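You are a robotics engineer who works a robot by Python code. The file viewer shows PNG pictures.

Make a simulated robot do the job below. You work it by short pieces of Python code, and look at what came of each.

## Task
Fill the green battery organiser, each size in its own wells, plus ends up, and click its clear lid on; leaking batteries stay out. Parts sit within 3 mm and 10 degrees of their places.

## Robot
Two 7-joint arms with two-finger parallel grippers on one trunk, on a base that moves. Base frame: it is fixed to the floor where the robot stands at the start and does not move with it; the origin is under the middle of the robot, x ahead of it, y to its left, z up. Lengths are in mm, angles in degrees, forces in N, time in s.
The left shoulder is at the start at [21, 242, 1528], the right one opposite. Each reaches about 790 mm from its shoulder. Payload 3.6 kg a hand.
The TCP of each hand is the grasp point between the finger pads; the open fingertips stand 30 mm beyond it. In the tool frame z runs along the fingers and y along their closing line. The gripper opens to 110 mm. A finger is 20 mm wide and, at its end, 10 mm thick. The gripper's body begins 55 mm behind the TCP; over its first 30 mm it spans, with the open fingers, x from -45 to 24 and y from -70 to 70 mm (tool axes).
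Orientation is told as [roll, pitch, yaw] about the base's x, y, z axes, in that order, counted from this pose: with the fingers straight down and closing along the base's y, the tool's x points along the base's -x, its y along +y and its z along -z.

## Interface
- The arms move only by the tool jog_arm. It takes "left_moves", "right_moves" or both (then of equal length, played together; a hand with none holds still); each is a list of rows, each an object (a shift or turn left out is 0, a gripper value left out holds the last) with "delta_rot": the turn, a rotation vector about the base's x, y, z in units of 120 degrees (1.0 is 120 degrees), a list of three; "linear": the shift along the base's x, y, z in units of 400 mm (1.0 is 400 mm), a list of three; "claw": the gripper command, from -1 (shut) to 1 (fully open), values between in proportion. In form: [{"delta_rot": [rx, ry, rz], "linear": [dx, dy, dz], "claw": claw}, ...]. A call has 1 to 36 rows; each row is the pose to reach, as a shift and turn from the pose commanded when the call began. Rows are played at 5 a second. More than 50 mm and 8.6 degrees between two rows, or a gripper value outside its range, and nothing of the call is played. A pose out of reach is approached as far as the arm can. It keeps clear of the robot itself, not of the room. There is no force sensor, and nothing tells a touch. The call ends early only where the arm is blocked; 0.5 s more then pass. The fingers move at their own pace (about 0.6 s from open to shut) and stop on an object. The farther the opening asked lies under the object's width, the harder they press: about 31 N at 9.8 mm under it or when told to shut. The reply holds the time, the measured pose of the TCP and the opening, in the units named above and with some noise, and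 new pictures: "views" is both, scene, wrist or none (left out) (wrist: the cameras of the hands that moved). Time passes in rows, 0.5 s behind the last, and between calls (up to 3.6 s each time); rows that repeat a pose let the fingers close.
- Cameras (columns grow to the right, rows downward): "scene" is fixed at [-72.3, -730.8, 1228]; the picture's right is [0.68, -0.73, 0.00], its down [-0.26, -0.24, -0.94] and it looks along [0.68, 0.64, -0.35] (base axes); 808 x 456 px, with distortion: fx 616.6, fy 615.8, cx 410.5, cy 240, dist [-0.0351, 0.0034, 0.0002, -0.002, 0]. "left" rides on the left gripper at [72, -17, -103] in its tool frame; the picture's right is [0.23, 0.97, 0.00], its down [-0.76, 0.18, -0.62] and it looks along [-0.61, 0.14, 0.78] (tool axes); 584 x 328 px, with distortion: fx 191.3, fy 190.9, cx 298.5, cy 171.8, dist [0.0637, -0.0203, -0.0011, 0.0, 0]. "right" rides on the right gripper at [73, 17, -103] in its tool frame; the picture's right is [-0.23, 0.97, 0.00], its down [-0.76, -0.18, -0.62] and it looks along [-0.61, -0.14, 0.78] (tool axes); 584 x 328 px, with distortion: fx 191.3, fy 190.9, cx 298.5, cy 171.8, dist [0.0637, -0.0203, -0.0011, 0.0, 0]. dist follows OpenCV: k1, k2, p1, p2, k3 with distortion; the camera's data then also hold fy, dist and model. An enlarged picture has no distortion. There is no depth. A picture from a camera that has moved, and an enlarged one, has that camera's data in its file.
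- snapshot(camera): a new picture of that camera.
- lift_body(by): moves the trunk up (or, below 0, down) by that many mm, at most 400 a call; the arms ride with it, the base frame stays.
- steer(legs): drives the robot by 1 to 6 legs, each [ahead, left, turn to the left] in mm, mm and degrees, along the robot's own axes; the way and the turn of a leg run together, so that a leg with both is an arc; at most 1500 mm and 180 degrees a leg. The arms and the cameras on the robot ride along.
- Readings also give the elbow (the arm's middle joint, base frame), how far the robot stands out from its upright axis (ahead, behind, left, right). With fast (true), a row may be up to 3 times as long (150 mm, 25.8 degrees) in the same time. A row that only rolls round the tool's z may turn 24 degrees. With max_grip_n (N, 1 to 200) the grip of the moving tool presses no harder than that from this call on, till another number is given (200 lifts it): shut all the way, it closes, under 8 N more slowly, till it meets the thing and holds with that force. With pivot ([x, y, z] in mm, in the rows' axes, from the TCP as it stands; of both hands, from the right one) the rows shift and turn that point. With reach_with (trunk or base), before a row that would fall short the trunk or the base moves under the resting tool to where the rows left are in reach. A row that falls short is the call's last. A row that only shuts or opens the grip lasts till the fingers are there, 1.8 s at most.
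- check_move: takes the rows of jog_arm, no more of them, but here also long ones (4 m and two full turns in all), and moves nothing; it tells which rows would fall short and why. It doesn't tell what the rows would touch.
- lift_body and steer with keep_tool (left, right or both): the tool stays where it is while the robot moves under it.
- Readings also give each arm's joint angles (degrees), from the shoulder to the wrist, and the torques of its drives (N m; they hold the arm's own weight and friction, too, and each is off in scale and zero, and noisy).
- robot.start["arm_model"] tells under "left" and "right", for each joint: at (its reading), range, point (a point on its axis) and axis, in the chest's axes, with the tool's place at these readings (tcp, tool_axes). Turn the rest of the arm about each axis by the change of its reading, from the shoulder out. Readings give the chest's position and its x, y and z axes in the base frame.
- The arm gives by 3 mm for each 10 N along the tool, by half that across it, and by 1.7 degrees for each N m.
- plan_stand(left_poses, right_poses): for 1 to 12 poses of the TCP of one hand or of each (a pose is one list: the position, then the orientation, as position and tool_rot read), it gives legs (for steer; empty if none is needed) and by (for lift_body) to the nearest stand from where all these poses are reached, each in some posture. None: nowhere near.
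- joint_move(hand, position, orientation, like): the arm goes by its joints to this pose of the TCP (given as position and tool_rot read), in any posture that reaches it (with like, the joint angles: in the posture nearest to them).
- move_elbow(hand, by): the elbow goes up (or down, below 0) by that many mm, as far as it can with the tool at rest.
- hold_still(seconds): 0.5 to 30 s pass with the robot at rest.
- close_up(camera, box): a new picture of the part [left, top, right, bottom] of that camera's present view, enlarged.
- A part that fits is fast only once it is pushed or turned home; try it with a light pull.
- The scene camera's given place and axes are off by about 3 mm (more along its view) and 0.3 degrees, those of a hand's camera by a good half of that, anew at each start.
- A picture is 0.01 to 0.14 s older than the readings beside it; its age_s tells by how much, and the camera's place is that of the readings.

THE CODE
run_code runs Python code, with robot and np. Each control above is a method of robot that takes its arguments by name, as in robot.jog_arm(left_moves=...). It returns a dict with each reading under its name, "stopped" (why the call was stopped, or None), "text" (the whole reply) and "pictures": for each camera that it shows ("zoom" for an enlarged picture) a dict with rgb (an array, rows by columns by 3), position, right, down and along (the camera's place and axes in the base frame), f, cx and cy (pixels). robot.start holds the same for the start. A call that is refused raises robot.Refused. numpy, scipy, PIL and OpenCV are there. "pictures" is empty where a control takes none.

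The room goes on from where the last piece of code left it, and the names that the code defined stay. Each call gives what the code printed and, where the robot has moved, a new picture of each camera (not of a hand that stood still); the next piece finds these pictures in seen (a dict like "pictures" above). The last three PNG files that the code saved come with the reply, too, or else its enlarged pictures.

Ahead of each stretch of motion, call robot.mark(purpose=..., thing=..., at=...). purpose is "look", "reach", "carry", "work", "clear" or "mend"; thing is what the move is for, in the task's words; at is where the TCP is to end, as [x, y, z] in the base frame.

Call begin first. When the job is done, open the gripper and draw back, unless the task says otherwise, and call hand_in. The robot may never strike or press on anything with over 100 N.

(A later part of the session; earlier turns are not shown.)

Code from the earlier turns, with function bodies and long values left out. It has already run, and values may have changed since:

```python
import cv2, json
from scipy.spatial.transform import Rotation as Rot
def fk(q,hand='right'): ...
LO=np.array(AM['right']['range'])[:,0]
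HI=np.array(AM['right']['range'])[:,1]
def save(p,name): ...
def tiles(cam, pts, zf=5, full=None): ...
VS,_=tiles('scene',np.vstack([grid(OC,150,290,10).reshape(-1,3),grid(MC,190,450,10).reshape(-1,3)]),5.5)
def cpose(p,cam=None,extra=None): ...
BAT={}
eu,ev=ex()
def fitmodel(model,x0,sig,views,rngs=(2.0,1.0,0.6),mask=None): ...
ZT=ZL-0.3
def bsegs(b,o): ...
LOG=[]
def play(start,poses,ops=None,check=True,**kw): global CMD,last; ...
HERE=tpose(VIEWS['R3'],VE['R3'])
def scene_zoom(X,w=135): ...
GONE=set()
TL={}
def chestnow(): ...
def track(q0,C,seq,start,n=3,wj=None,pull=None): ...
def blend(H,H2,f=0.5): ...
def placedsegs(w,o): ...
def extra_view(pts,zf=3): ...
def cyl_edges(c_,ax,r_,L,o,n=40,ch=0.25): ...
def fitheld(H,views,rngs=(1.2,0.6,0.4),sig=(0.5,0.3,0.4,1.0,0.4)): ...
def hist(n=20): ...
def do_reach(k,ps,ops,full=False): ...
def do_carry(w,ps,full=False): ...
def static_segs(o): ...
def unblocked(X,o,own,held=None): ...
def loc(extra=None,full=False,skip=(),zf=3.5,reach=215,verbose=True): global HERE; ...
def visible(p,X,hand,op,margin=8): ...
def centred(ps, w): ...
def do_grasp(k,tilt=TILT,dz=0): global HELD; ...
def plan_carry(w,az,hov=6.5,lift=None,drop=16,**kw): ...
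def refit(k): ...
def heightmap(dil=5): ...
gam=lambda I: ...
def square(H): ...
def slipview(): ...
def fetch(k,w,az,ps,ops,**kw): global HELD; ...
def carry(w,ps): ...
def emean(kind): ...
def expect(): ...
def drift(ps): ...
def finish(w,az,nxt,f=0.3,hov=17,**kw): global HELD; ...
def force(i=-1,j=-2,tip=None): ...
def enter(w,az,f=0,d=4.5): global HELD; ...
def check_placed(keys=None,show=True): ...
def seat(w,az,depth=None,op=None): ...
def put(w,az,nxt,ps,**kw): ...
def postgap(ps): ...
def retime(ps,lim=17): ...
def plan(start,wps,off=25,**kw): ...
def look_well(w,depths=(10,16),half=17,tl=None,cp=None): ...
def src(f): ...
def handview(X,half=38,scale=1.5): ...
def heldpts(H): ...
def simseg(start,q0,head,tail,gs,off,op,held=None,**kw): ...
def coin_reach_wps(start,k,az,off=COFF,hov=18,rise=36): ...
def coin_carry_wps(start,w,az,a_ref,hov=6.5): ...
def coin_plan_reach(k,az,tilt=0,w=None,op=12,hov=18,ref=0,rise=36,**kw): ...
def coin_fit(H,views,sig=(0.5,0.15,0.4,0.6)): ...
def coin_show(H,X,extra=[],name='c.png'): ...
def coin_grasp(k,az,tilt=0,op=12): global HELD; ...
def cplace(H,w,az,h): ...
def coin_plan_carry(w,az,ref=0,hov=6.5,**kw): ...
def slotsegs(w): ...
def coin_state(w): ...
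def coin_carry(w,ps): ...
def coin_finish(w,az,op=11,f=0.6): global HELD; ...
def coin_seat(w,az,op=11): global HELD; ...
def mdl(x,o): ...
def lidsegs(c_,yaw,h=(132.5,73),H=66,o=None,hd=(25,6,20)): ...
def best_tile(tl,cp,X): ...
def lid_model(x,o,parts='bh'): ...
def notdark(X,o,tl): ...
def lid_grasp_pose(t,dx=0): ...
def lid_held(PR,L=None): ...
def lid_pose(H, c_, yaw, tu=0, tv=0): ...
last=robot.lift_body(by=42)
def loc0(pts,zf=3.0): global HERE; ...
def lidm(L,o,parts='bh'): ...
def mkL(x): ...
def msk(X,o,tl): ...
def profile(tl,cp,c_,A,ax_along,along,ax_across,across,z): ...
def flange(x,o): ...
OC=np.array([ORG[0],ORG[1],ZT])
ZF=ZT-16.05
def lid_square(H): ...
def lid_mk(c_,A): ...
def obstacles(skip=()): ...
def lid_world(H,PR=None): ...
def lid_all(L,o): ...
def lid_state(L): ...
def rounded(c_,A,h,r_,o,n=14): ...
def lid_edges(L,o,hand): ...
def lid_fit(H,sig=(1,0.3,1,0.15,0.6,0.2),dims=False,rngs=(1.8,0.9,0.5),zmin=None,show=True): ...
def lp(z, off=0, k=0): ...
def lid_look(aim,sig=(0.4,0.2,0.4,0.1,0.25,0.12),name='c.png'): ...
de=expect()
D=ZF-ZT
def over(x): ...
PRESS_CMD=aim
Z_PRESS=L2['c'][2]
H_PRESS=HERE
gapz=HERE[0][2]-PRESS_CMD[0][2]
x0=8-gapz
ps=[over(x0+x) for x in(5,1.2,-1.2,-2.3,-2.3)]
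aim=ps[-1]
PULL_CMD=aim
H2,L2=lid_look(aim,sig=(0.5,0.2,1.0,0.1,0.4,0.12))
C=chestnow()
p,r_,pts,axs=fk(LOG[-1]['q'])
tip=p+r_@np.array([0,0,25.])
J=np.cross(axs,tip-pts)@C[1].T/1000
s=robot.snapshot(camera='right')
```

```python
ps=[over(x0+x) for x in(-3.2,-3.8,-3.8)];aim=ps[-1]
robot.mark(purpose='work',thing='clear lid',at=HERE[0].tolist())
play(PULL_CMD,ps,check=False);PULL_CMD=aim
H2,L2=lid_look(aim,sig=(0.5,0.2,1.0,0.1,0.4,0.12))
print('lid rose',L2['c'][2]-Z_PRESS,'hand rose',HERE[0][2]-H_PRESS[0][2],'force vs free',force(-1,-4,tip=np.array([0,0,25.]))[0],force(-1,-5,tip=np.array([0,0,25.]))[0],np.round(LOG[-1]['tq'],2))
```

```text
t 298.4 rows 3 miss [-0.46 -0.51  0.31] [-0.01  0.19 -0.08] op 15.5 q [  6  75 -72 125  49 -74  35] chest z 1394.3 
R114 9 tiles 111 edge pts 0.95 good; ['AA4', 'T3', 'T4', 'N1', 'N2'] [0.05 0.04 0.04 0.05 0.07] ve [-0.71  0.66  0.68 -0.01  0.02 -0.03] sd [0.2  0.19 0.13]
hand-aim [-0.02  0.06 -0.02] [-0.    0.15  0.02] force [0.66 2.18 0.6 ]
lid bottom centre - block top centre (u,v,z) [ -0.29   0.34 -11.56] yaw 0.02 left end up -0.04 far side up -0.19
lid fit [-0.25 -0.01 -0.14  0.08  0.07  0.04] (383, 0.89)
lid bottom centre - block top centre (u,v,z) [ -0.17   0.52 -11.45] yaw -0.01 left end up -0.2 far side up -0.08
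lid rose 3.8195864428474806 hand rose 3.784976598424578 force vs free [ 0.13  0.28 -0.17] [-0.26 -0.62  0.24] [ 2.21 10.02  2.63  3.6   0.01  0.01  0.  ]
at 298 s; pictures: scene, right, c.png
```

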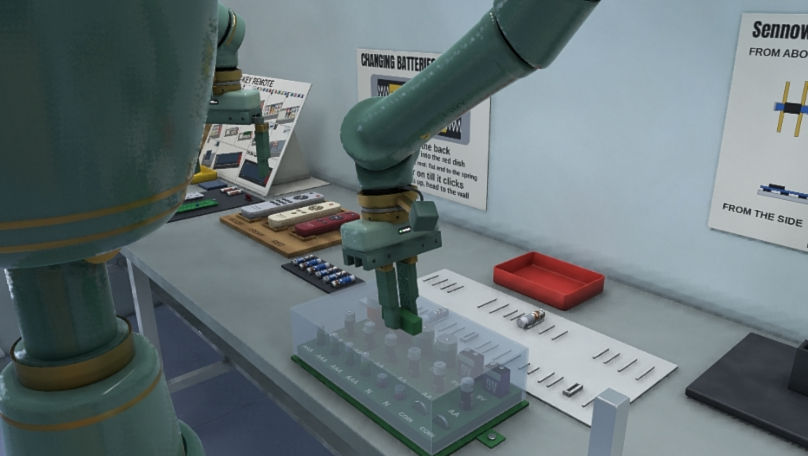

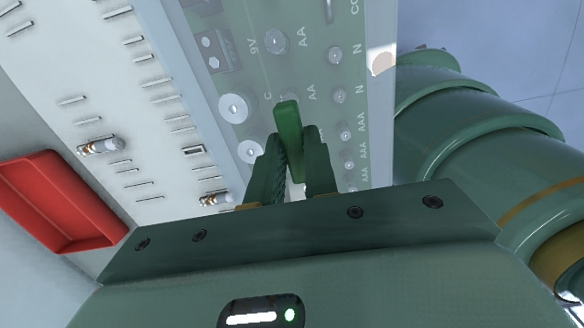

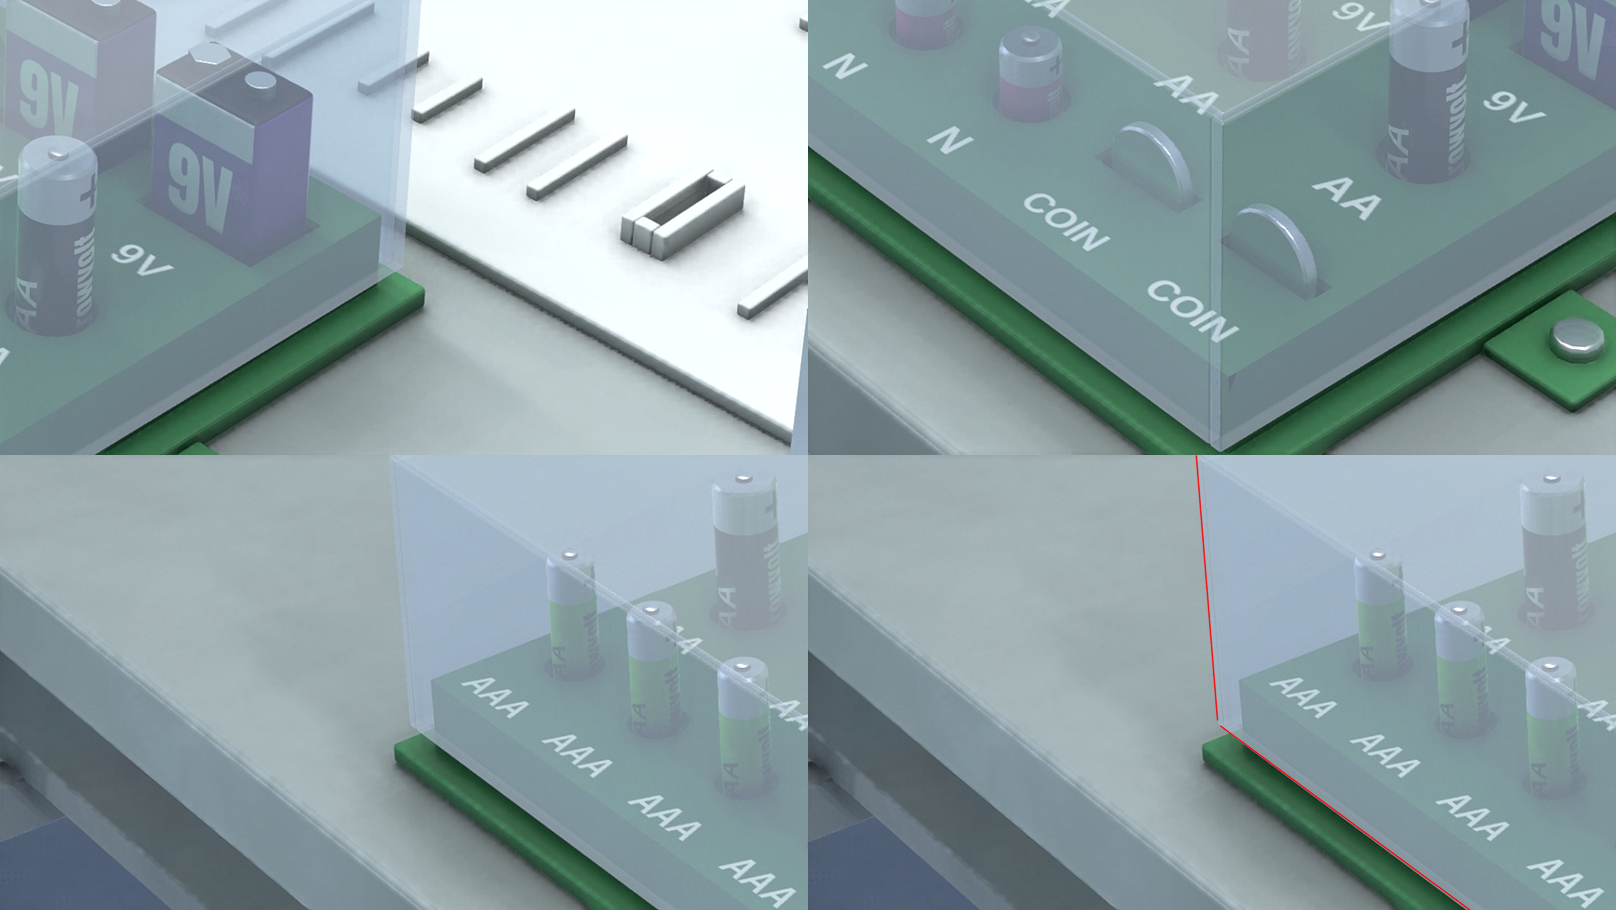

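```python
HL=H2;L_FREE=L2
ps=[lp(-8),lp(-3),lp(2,0,0.3),lp(4.6,-1.0,0.9),lp(4.4,-1.3,1),lp(2.2,-1.3,1),lp(0.7,-1.3,1),lp(-0.2,-1.2,1),lp(-0.5,0,1),lp(-1.0,1.0,1),lp(-2.6,1.0,0.7),lp(-4.2,0.5,0.25),lp(-5.5,0,0)];aim=ps[-1]
robot.mark(purpose='mend',thing='clear lid',at=aim[0].tolist())
play(HERE,ps,check=False)
H2,L2=lid_look(aim)
```

```text
t 301.3 rows 13 miss [ 0.11 -0.76 -1.08] [ 0.08 -0.13 -0.06] op 15.5 q [  5  76 -72 126  49 -74  35] chest z 1394.2 
R115 9 tiles 106 edge pts 0.98 good; ['AA4', 'T2', 'T3', 'T4', 'N1'] [0.02 2.   0.08 0.03 0.03] ve [ 0.04  0.21  0.06 -0.01  0.04 -0.05] sd [0.21 0.19 0.14]
hand-aim [-0.03 -0.2  -0.02] [ 0.15 -0.15  0.  ] force [-0.36  0.9  -0.67]
lid bottom centre - block top centre (u,v,z) [ 0.23  0.08 -5.53] yaw 0.0 left end up 0.37 far side up 0.17
lid fit [ 0.2   0.07  0.12  0.04 -0.06  0.05] (367, 0.85)
lid bottom centre - block top centre (u,v,z) [ 0.22 -0.05 -5.62] yaw -0.04 left end up 0.51 far side up 0.23
at 301 s; pictures: scene, right, c.png
```

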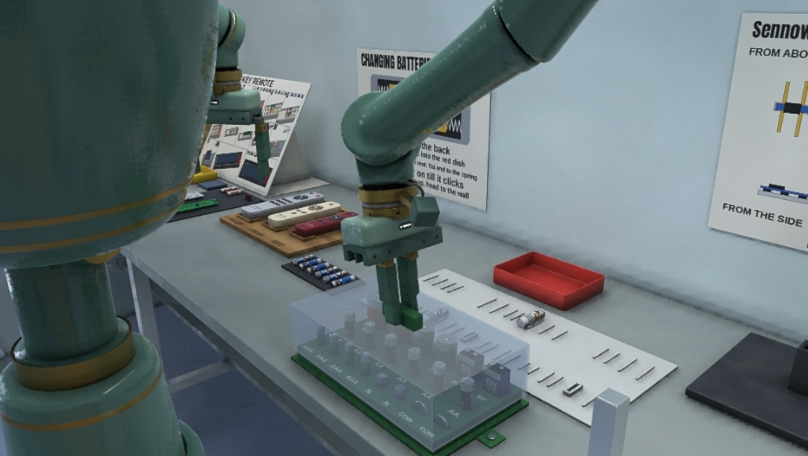

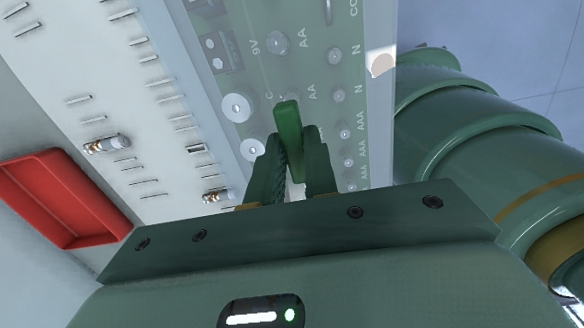

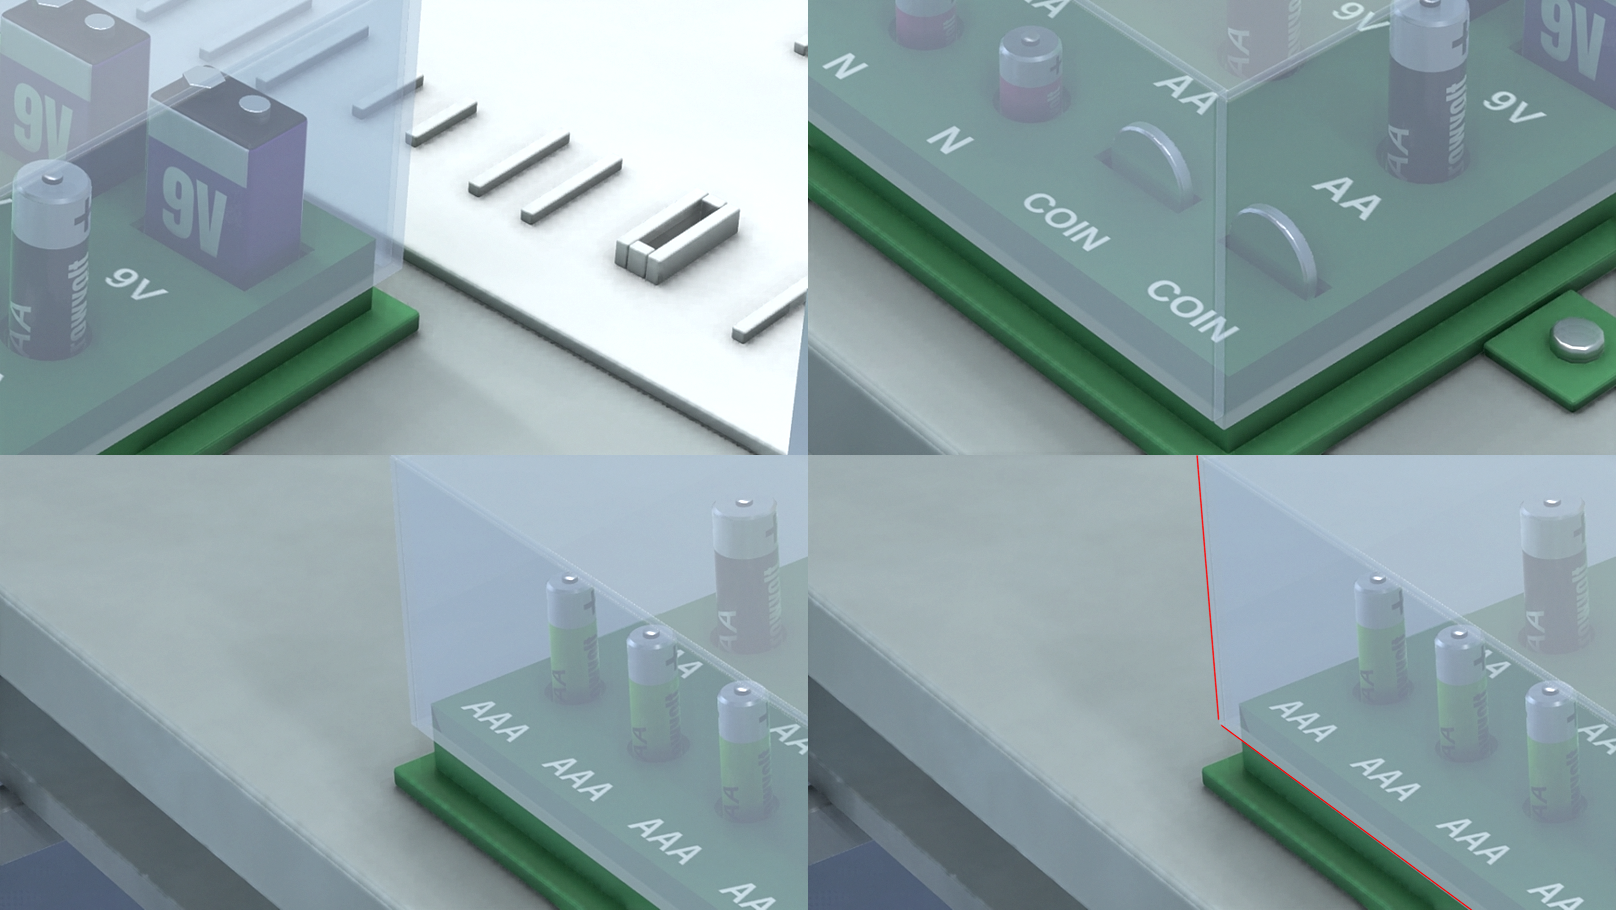

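```python
HL=H2
ps=[lp(-8),lp(-11.5),lp(-14.5),over(1),over(3.5),over(6),over(7.5)];aim=ps[-1]
robot.mark(purpose='work',thing='clear lid',at=lp(D)[0].tolist())
play(HERE,ps,check=False);PRESS_CMD=aim;NFREE=len(LOG)-2
H2,L2=lid_look(aim,sig=(0.5,0.2,1.0,0.1,0.4,0.12));ZA=L2['c'][2];STA=TL['st'];HA=HERE
assert last['stopped'] is None and L2['c'][2]-ZT<-12
ps=[over(x) for x in(10,12,13.5,13.5)];aim=ps[-1]
play(PRESS_CMD,ps,check=False);PRESS_CMD=aim
H2,L2=lid_look(aim,sig=(0.5,0.2,1.5,0.1,0.4,0.12));print('deeper by',ZA-L2['c'][2],'force vs free',force(-1,NFREE,tip=np.array([0,0,25.]))[0]);STB=TL['st']
```

```text
t 302.8 rows 7 miss [ 1.57 -0.16  8.47] [-0.12  0.01 -0.1 ] op 15.5 q [  5  74 -72 124  49 -74  34] chest z 1393.5 
R116 7 tiles 124 edge pts 0.97 good; ['T2', 'T3', 'T4', 'N1', 'N2'] [0.08 0.08 0.02 0.07 0.91] ve [ 0.51 -0.42  0.45 -0.03  0.12 -0.05] sd [0.2  0.19 0.12]
hand-aim [-0.18  0.09  8.42] [-0.12  0.07 -0.02] force [ 1.61 -3.89 23.49]
lid bottom centre - block top centre (u,v,z) [ -0.29  -0.68 -15.12] yaw -0.02 left end up -0.29 far side up -0.07
lid fit [-0.21 -0.06  0.13  0.05 -0.18 -0.06] (367, 0.9)
lid bottom centre - block top centre (u,v,z) [ -0.18  -0.25 -15.28] yaw 0.05 left end up 0.11 far side up -0.03
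t 303.7 rows 4 miss [-0.32  0.63 12.94] [-0.45 -0.22 -0.02] op 15.5 q [  5  74 -72 124  49 -74  34] chest z 1393.9 
R117 7 tiles 126 edge pts 0.93 good; ['T3', 'T4', 'N1', 'N2'] [0.12 0.02 0.02 0.1 ] ve [-0.18  0.12  0.26 -0.01  0.05 -0.01] sd [0.2  0.18 0.12]
hand-aim [-0.36  0.79 13.94] [-0.48 -0.11  0.02] force [ 0.27 -0.06  7.46]
lid bottom centre - block top centre (u,v,z) [ -0.17  -1.01 -15.57] yaw 0.02 left end up -1.07 far side up 0.19
lid fit [-0.01 -0.09 -0.27 -0.05 -0.53 -0.01] (365, 0.88)
lid bottom centre - block top centre (u,v,z) [ -0.15  -0.24 -15.31] yaw 0.02 left end up 0.15 far side up 0.13
deeper by 0.029271636884232066 force vs free [ 1.8  -3.84 30.95]
at 304 s; pictures: scene, right, c.png
```

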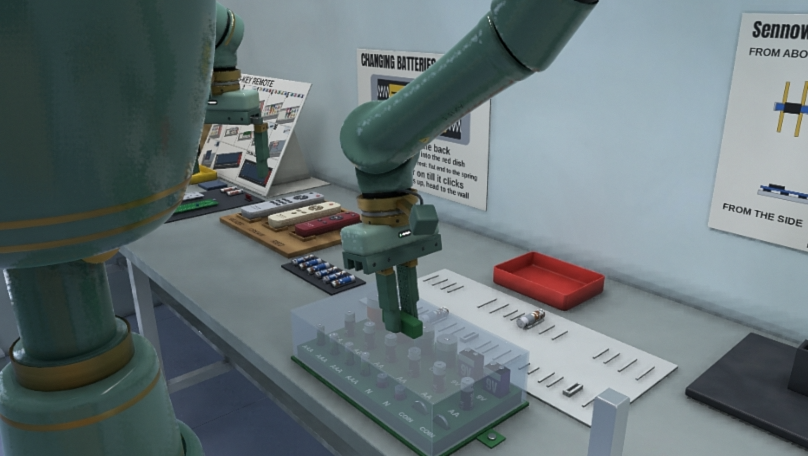

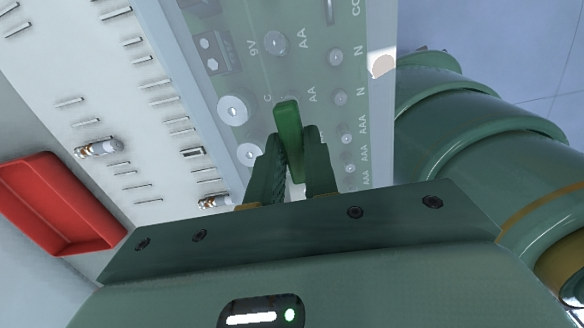

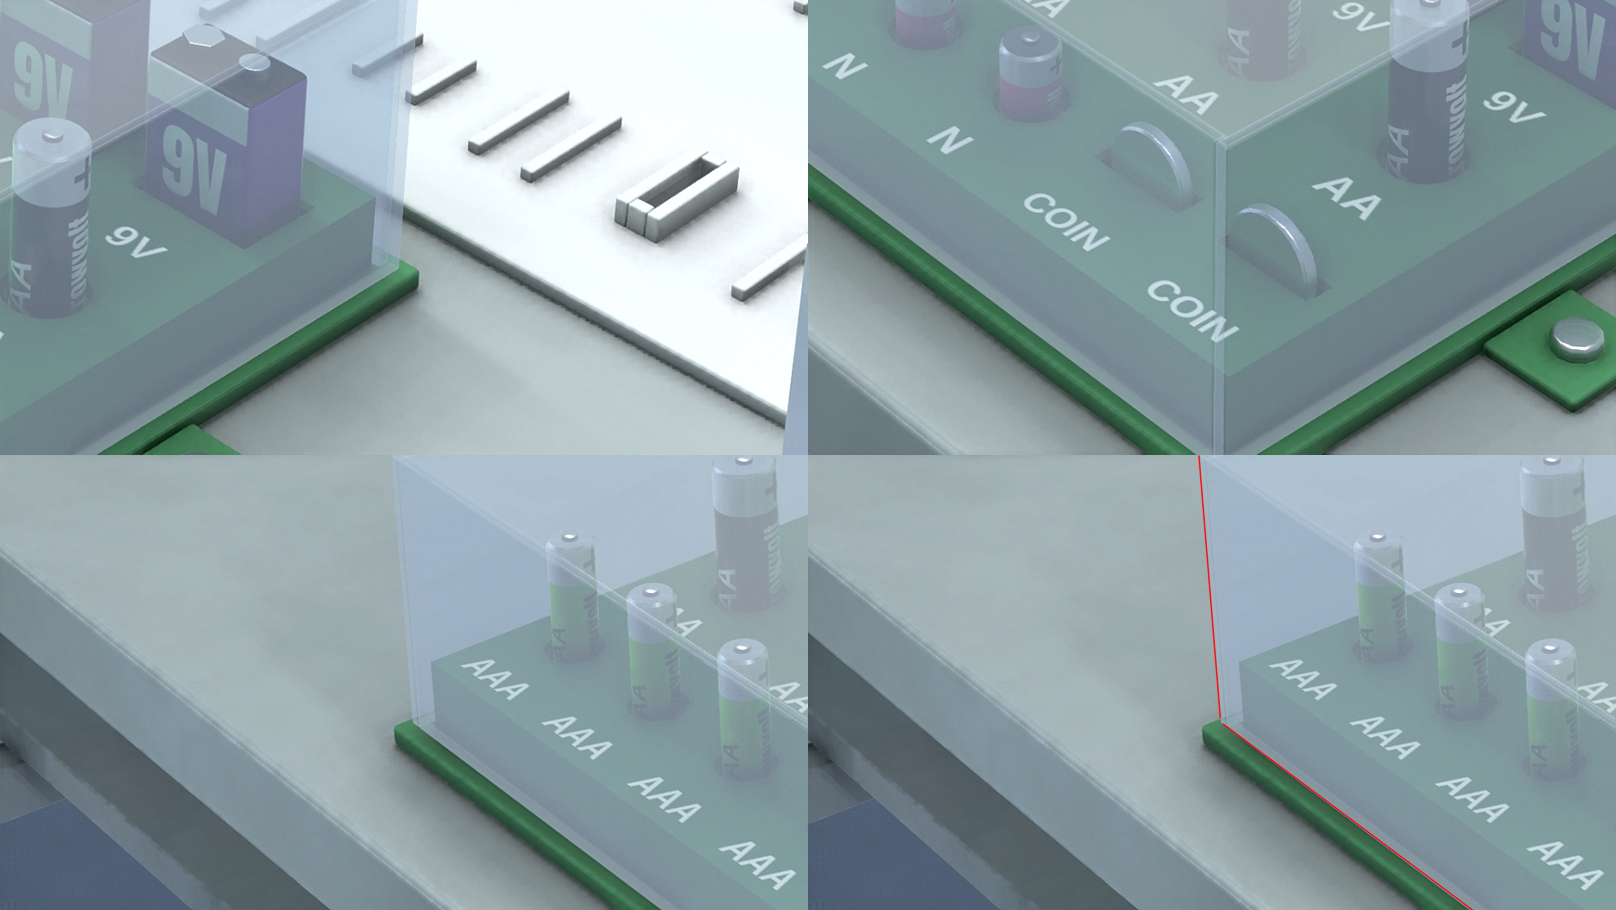

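```python
for l in LOG[-8:]: print(round(l['t'],1),'true-cmd',l['true'][0]-l['cmd'][0],np.round(l['tq'],2))
Z_PRESS=L2['c'][2];H_PRESS=HERE;HL=H2
dP=H_PRESS[0]-PRESS_CMD[0];rv=Rot.from_matrix(H_PRESS[1]@PRESS_CMD[1].T).as_rotvec()
def ease(f,up=0): return PRESS_CMD[0]+dP*f+[0,0,up],Rot.from_rotvec(rv*f*0.7).as_matrix()@PRESS_CMD[1]
ps=[ease(0.35),ease(0.7),ease(0.95),ease(1,1.0),ease(1,1.7),ease(1,1.7)];aim=ps[-1]
robot.mark(purpose='work',thing='clear lid',at=HERE[0].tolist())
play(PRESS_CMD,ps,check=False);PULL_CMD=aim
H2,L2=lid_look(aim,sig=(0.5,0.2,1.0,0.1,0.4,0.12))
print('lid rose',L2['c'][2]-Z_PRESS,'hand rose',HERE[0][2]-H_PRESS[0][2],'force vs free',force(-1,NFREE,tip=np.array([0,0,25.]))[0],np.round(LOG[-1]['tq'],2))
```

```text
292.7 true-cmd [-1.44 -0.2   1.68] [ 2.56  9.8   2.27  3.46  0.11 -0.12 -0.01]
294.8 true-cmd [-0.59  0.93  1.64] [ 3.03  9.1   2.36  3.72 -0.02 -0.03  0.03]
296.5 true-cmd [-0.88  0.89 10.15] [ 1.36  3.6   0.64 -0.38 -0.16  1.28 -0.16]
297.6 true-cmd [-0.97  0.28 -0.99] [ 3.65  9.11  3.35  4.23 -0.14  0.28 -0.12]
298.4 true-cmd [-0.7   0.85  1.43] [ 2.21 10.02  2.63  3.6   0.01  0.01  0.  ]
301.3 true-cmd [-0.74  0.65  1.41] [ 2.77  9.49  2.46  3.45 -0.01 -0.3   0.13]
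302.8 true-cmd [-0.91  0.73  9.83] [-0.16  4.54  0.23  0.1  -0.11  1.21  0.  ]
303.7 true-cmd [-1.1   1.44 15.34] [-0.12  2.19 -0.94 -1.43 -0.1   1.35  0.02]
t 305.0 rows 6 miss [ 0.5  -0.81 -2.67] [-0.03 -0.   -0.08] op 15.5 q [  5  74 -72 124  49 -74  34] chest z 1392.5 
R118 7 tiles 123 edge pts 0.95 good; ['T3', 'T4'] [0.06 0.07] ve [ 0.17  0.13  0.4  -0.01  0.04 -0.04] sd [0.22 0.19 0.15]
hand-aim [ 0.02 -0.08 -1.71] [-0.    0.01 -0.  ] force [ -0.27   7.55 -36.32]
lid bottom centre - block top centre (u,v,z) [ -0.22  -0.08 -15.33] yaw 0.01 left end up 0.46 far side up 0.06
lid fit [ 0.04  0.04 -0.08  0.    0.16  0.01] (380, 0.89)
lid bottom centre - block top centre (u,v,z) [ -0.26  -0.32 -15.25] yaw 0.0 left end up 0.11 far side up 0.06
lid rose 0.058602281604748896 hand rose -0.012843252133961869 force vs free [ 1.62  3.66 -5.4 ] [ 2.   10.82  1.75  3.63  0.52 -0.98  0.1 ]
at 305 s; pictures: scene, c.png
```

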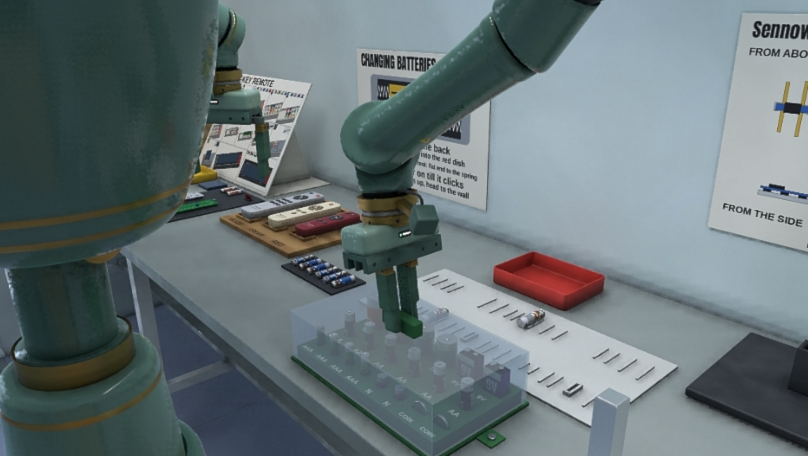

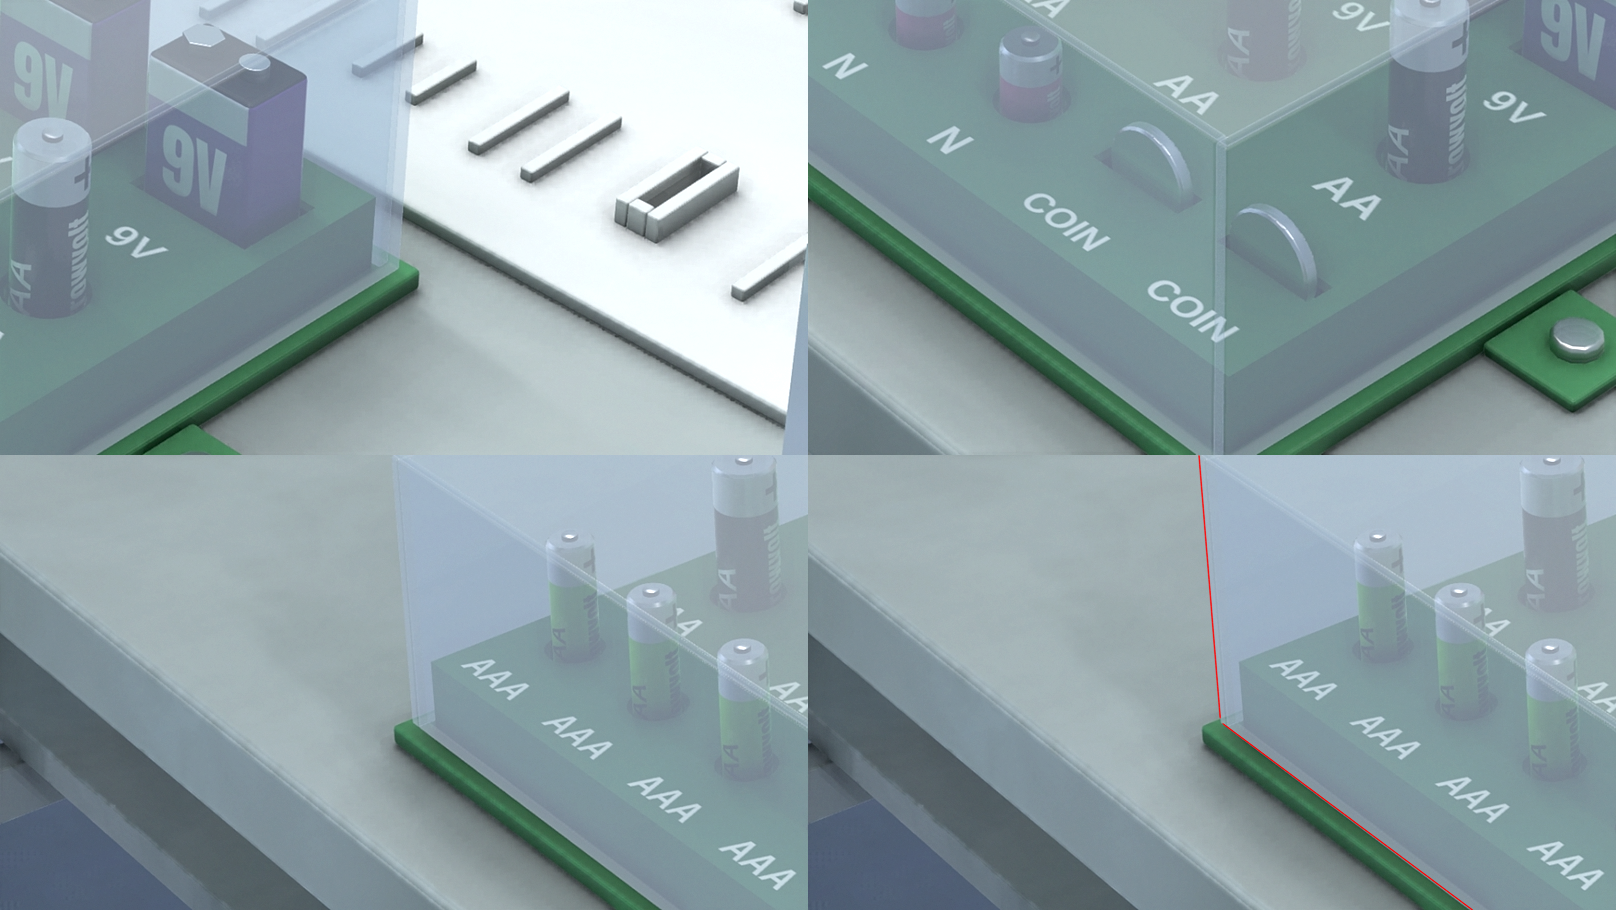

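```python
P0=PULL_CMD[0]-[0,0,1.7];R0=PULL_CMD[1]
offs=[[0,0,0],[0,0,0],[0,0,6],[0,0,20],[5,-6,42],[18,-22,66],[32,-40,84],[38,-48,90]]
ps=[(P0+np.array(o_,float),R0) for o_ in offs];ops=[45,45,60,70,70,70,70,70]
Q=track(last['right_joint angles'],chestnow(),ps,HERE);print(np.minimum(Q-LO,HI-Q).min(0).astype(int),postgap(ps))
robot.mark(purpose='clear',thing='clear lid',at=ps[-1][0].tolist())
LW=L2;play(PULL_CMD,ps,ops)
so=cpose(VS[0])['position'];st,_=tiles('scene',np.vstack(lid_edges(LW,so,False)),5.0)
def mk(x): return dict(LW,c=LW['c']+x[:3],A=Rot.from_rotvec(x[3:],degrees=True).as_matrix()@LW['A'])
for nm,t_ in(('pressed',STB),('now',st)):
    x,q=fitmodel(lambda x,o:lid_edges(mk(x),o,False)[:6],np.zeros(6),[.15,.15,1,.2,.2,.2],[(t_,None)],(1.8,0.9,0.5));print(nm,x,q);lid_state(mk(x))
tl,out=check_placed()
for k in('F4','F6x','B6'):
    if k in BAT:
        b=BAT[k];a=scene_zoom(b['c'],w=135)
        print(k,fitmodel(lambda x,o:bsegs({**b,'c':b['c']+np.r_[x[:2],0]},o),[0,0],[2,2],[([a],None)],(2,1,0.5)))
a=scene_zoom(OC+[0,0,30],w=330);save(cv2.resize(a['rgb'],None,fx=1.6,fy=1.6,interpolation=cv2.INTER_CUBIC),'c.png')
print(sorted(set(BAT)-GONE))
```

```text
[ 71  50  75   8 105  88 136] 260
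t 307.0 rows 8 miss [-1.01 -1.34 -0.41] [ 0.05  0.04 -0.04] op 69.6 q [  7  96 -68 135  58 -64  25] chest z 1392.6 
pressed [-0.14 -0.21  0.03  0.03 -0.28 -0.08] (239, 0.91)
lid bottom centre - block top centre (u,v,z) [ -0.37  -0.54 -15.22] yaw -0.08 left end up 0.24 far side up 0.41
now [-0.16 -0.22  0.07  0.03 -0.26 -0.1 ] (225, 0.92)
lid bottom centre - block top centre (u,v,z) [ -0.39  -0.55 -15.18] yaw -0.1 left end up 0.24 far side up 0.37
D1 [ 0.31 -0.29 -0.07] (52, 0.85)
D2 [-0.21  0.2   0.8 ] (36, 0.75)
C1 [-0.27  0.33  0.59] (45, 0.78)
C2 [-0.19  0.25  0.92] (64, 0.81)
V1 [ 0.05 -0.01  0.21] (44, 0.95)
V2 [-0.14  0.25  0.34] (44, 0.98)
AA1 [ 0.13 -0.07  1.78] (49, 0.9)
AA2 [ 0.26 -0.24  1.14] (53, 0.81)
AA3 [ 0.02 -0.04  0.39] (52, 0.85)
AA4 [ 0.21 -0.24  0.12] (58, 0.74)
AA5 [-0.02 -0.02  0.12] (61, 0.82)
AA6 [ 0.2  -0.28  0.16] (65, 0.83)
T1 [ 0.07 -0.06 -0.69] (56, 0.88)
T2 [-0.45  0.36 -0.51] (67, 0.87)
T3 [-0.13  0.12 -0.25] (61, 0.82)
T4 [0.01 0.01 0.11] (60, 0.7)
N1 [ 0.01 -0.02 -0.4 ] (44, 0.68)
K2 [-0.02  0.03  0.06] (60, 0.78)
N2 [-0.09  0.08 -0.21] (46, 0.8)
K1 [ 0.56 -0.62 -0.33] (61, 0.75)
F4 (array([-1.21, -1.35]), (69, 0.74))
B6 (array([ 0.25, -0.08]), (122, 0.84))
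['B6', 'F4']
at 307 s; pictures: scene, right, c.png
```

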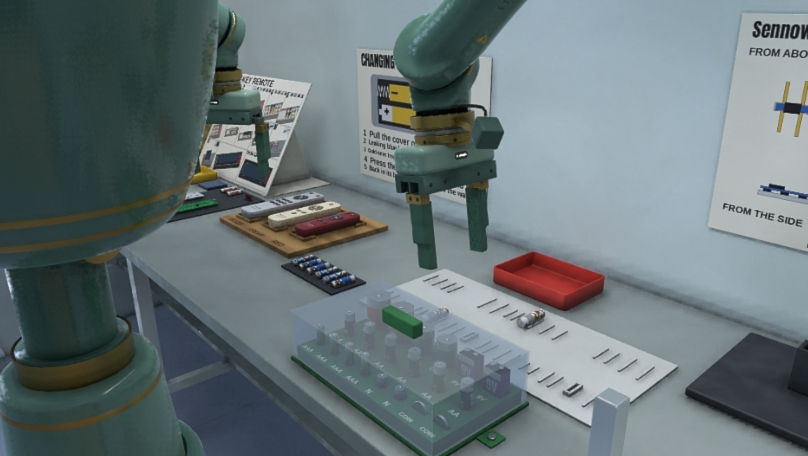

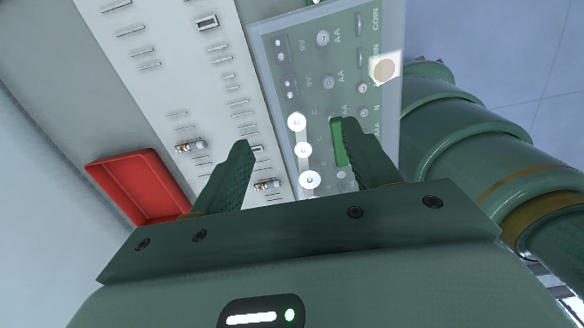

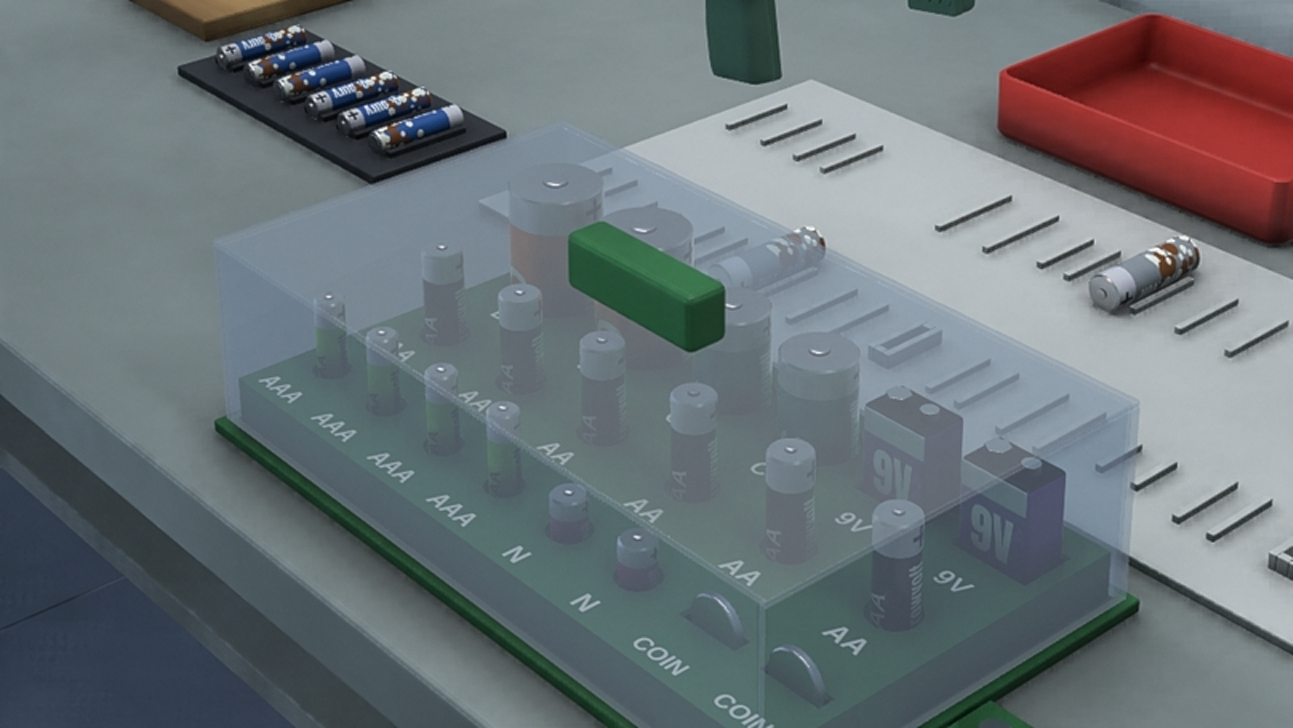

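Request:
hand_in()

```text
Handed in.
```

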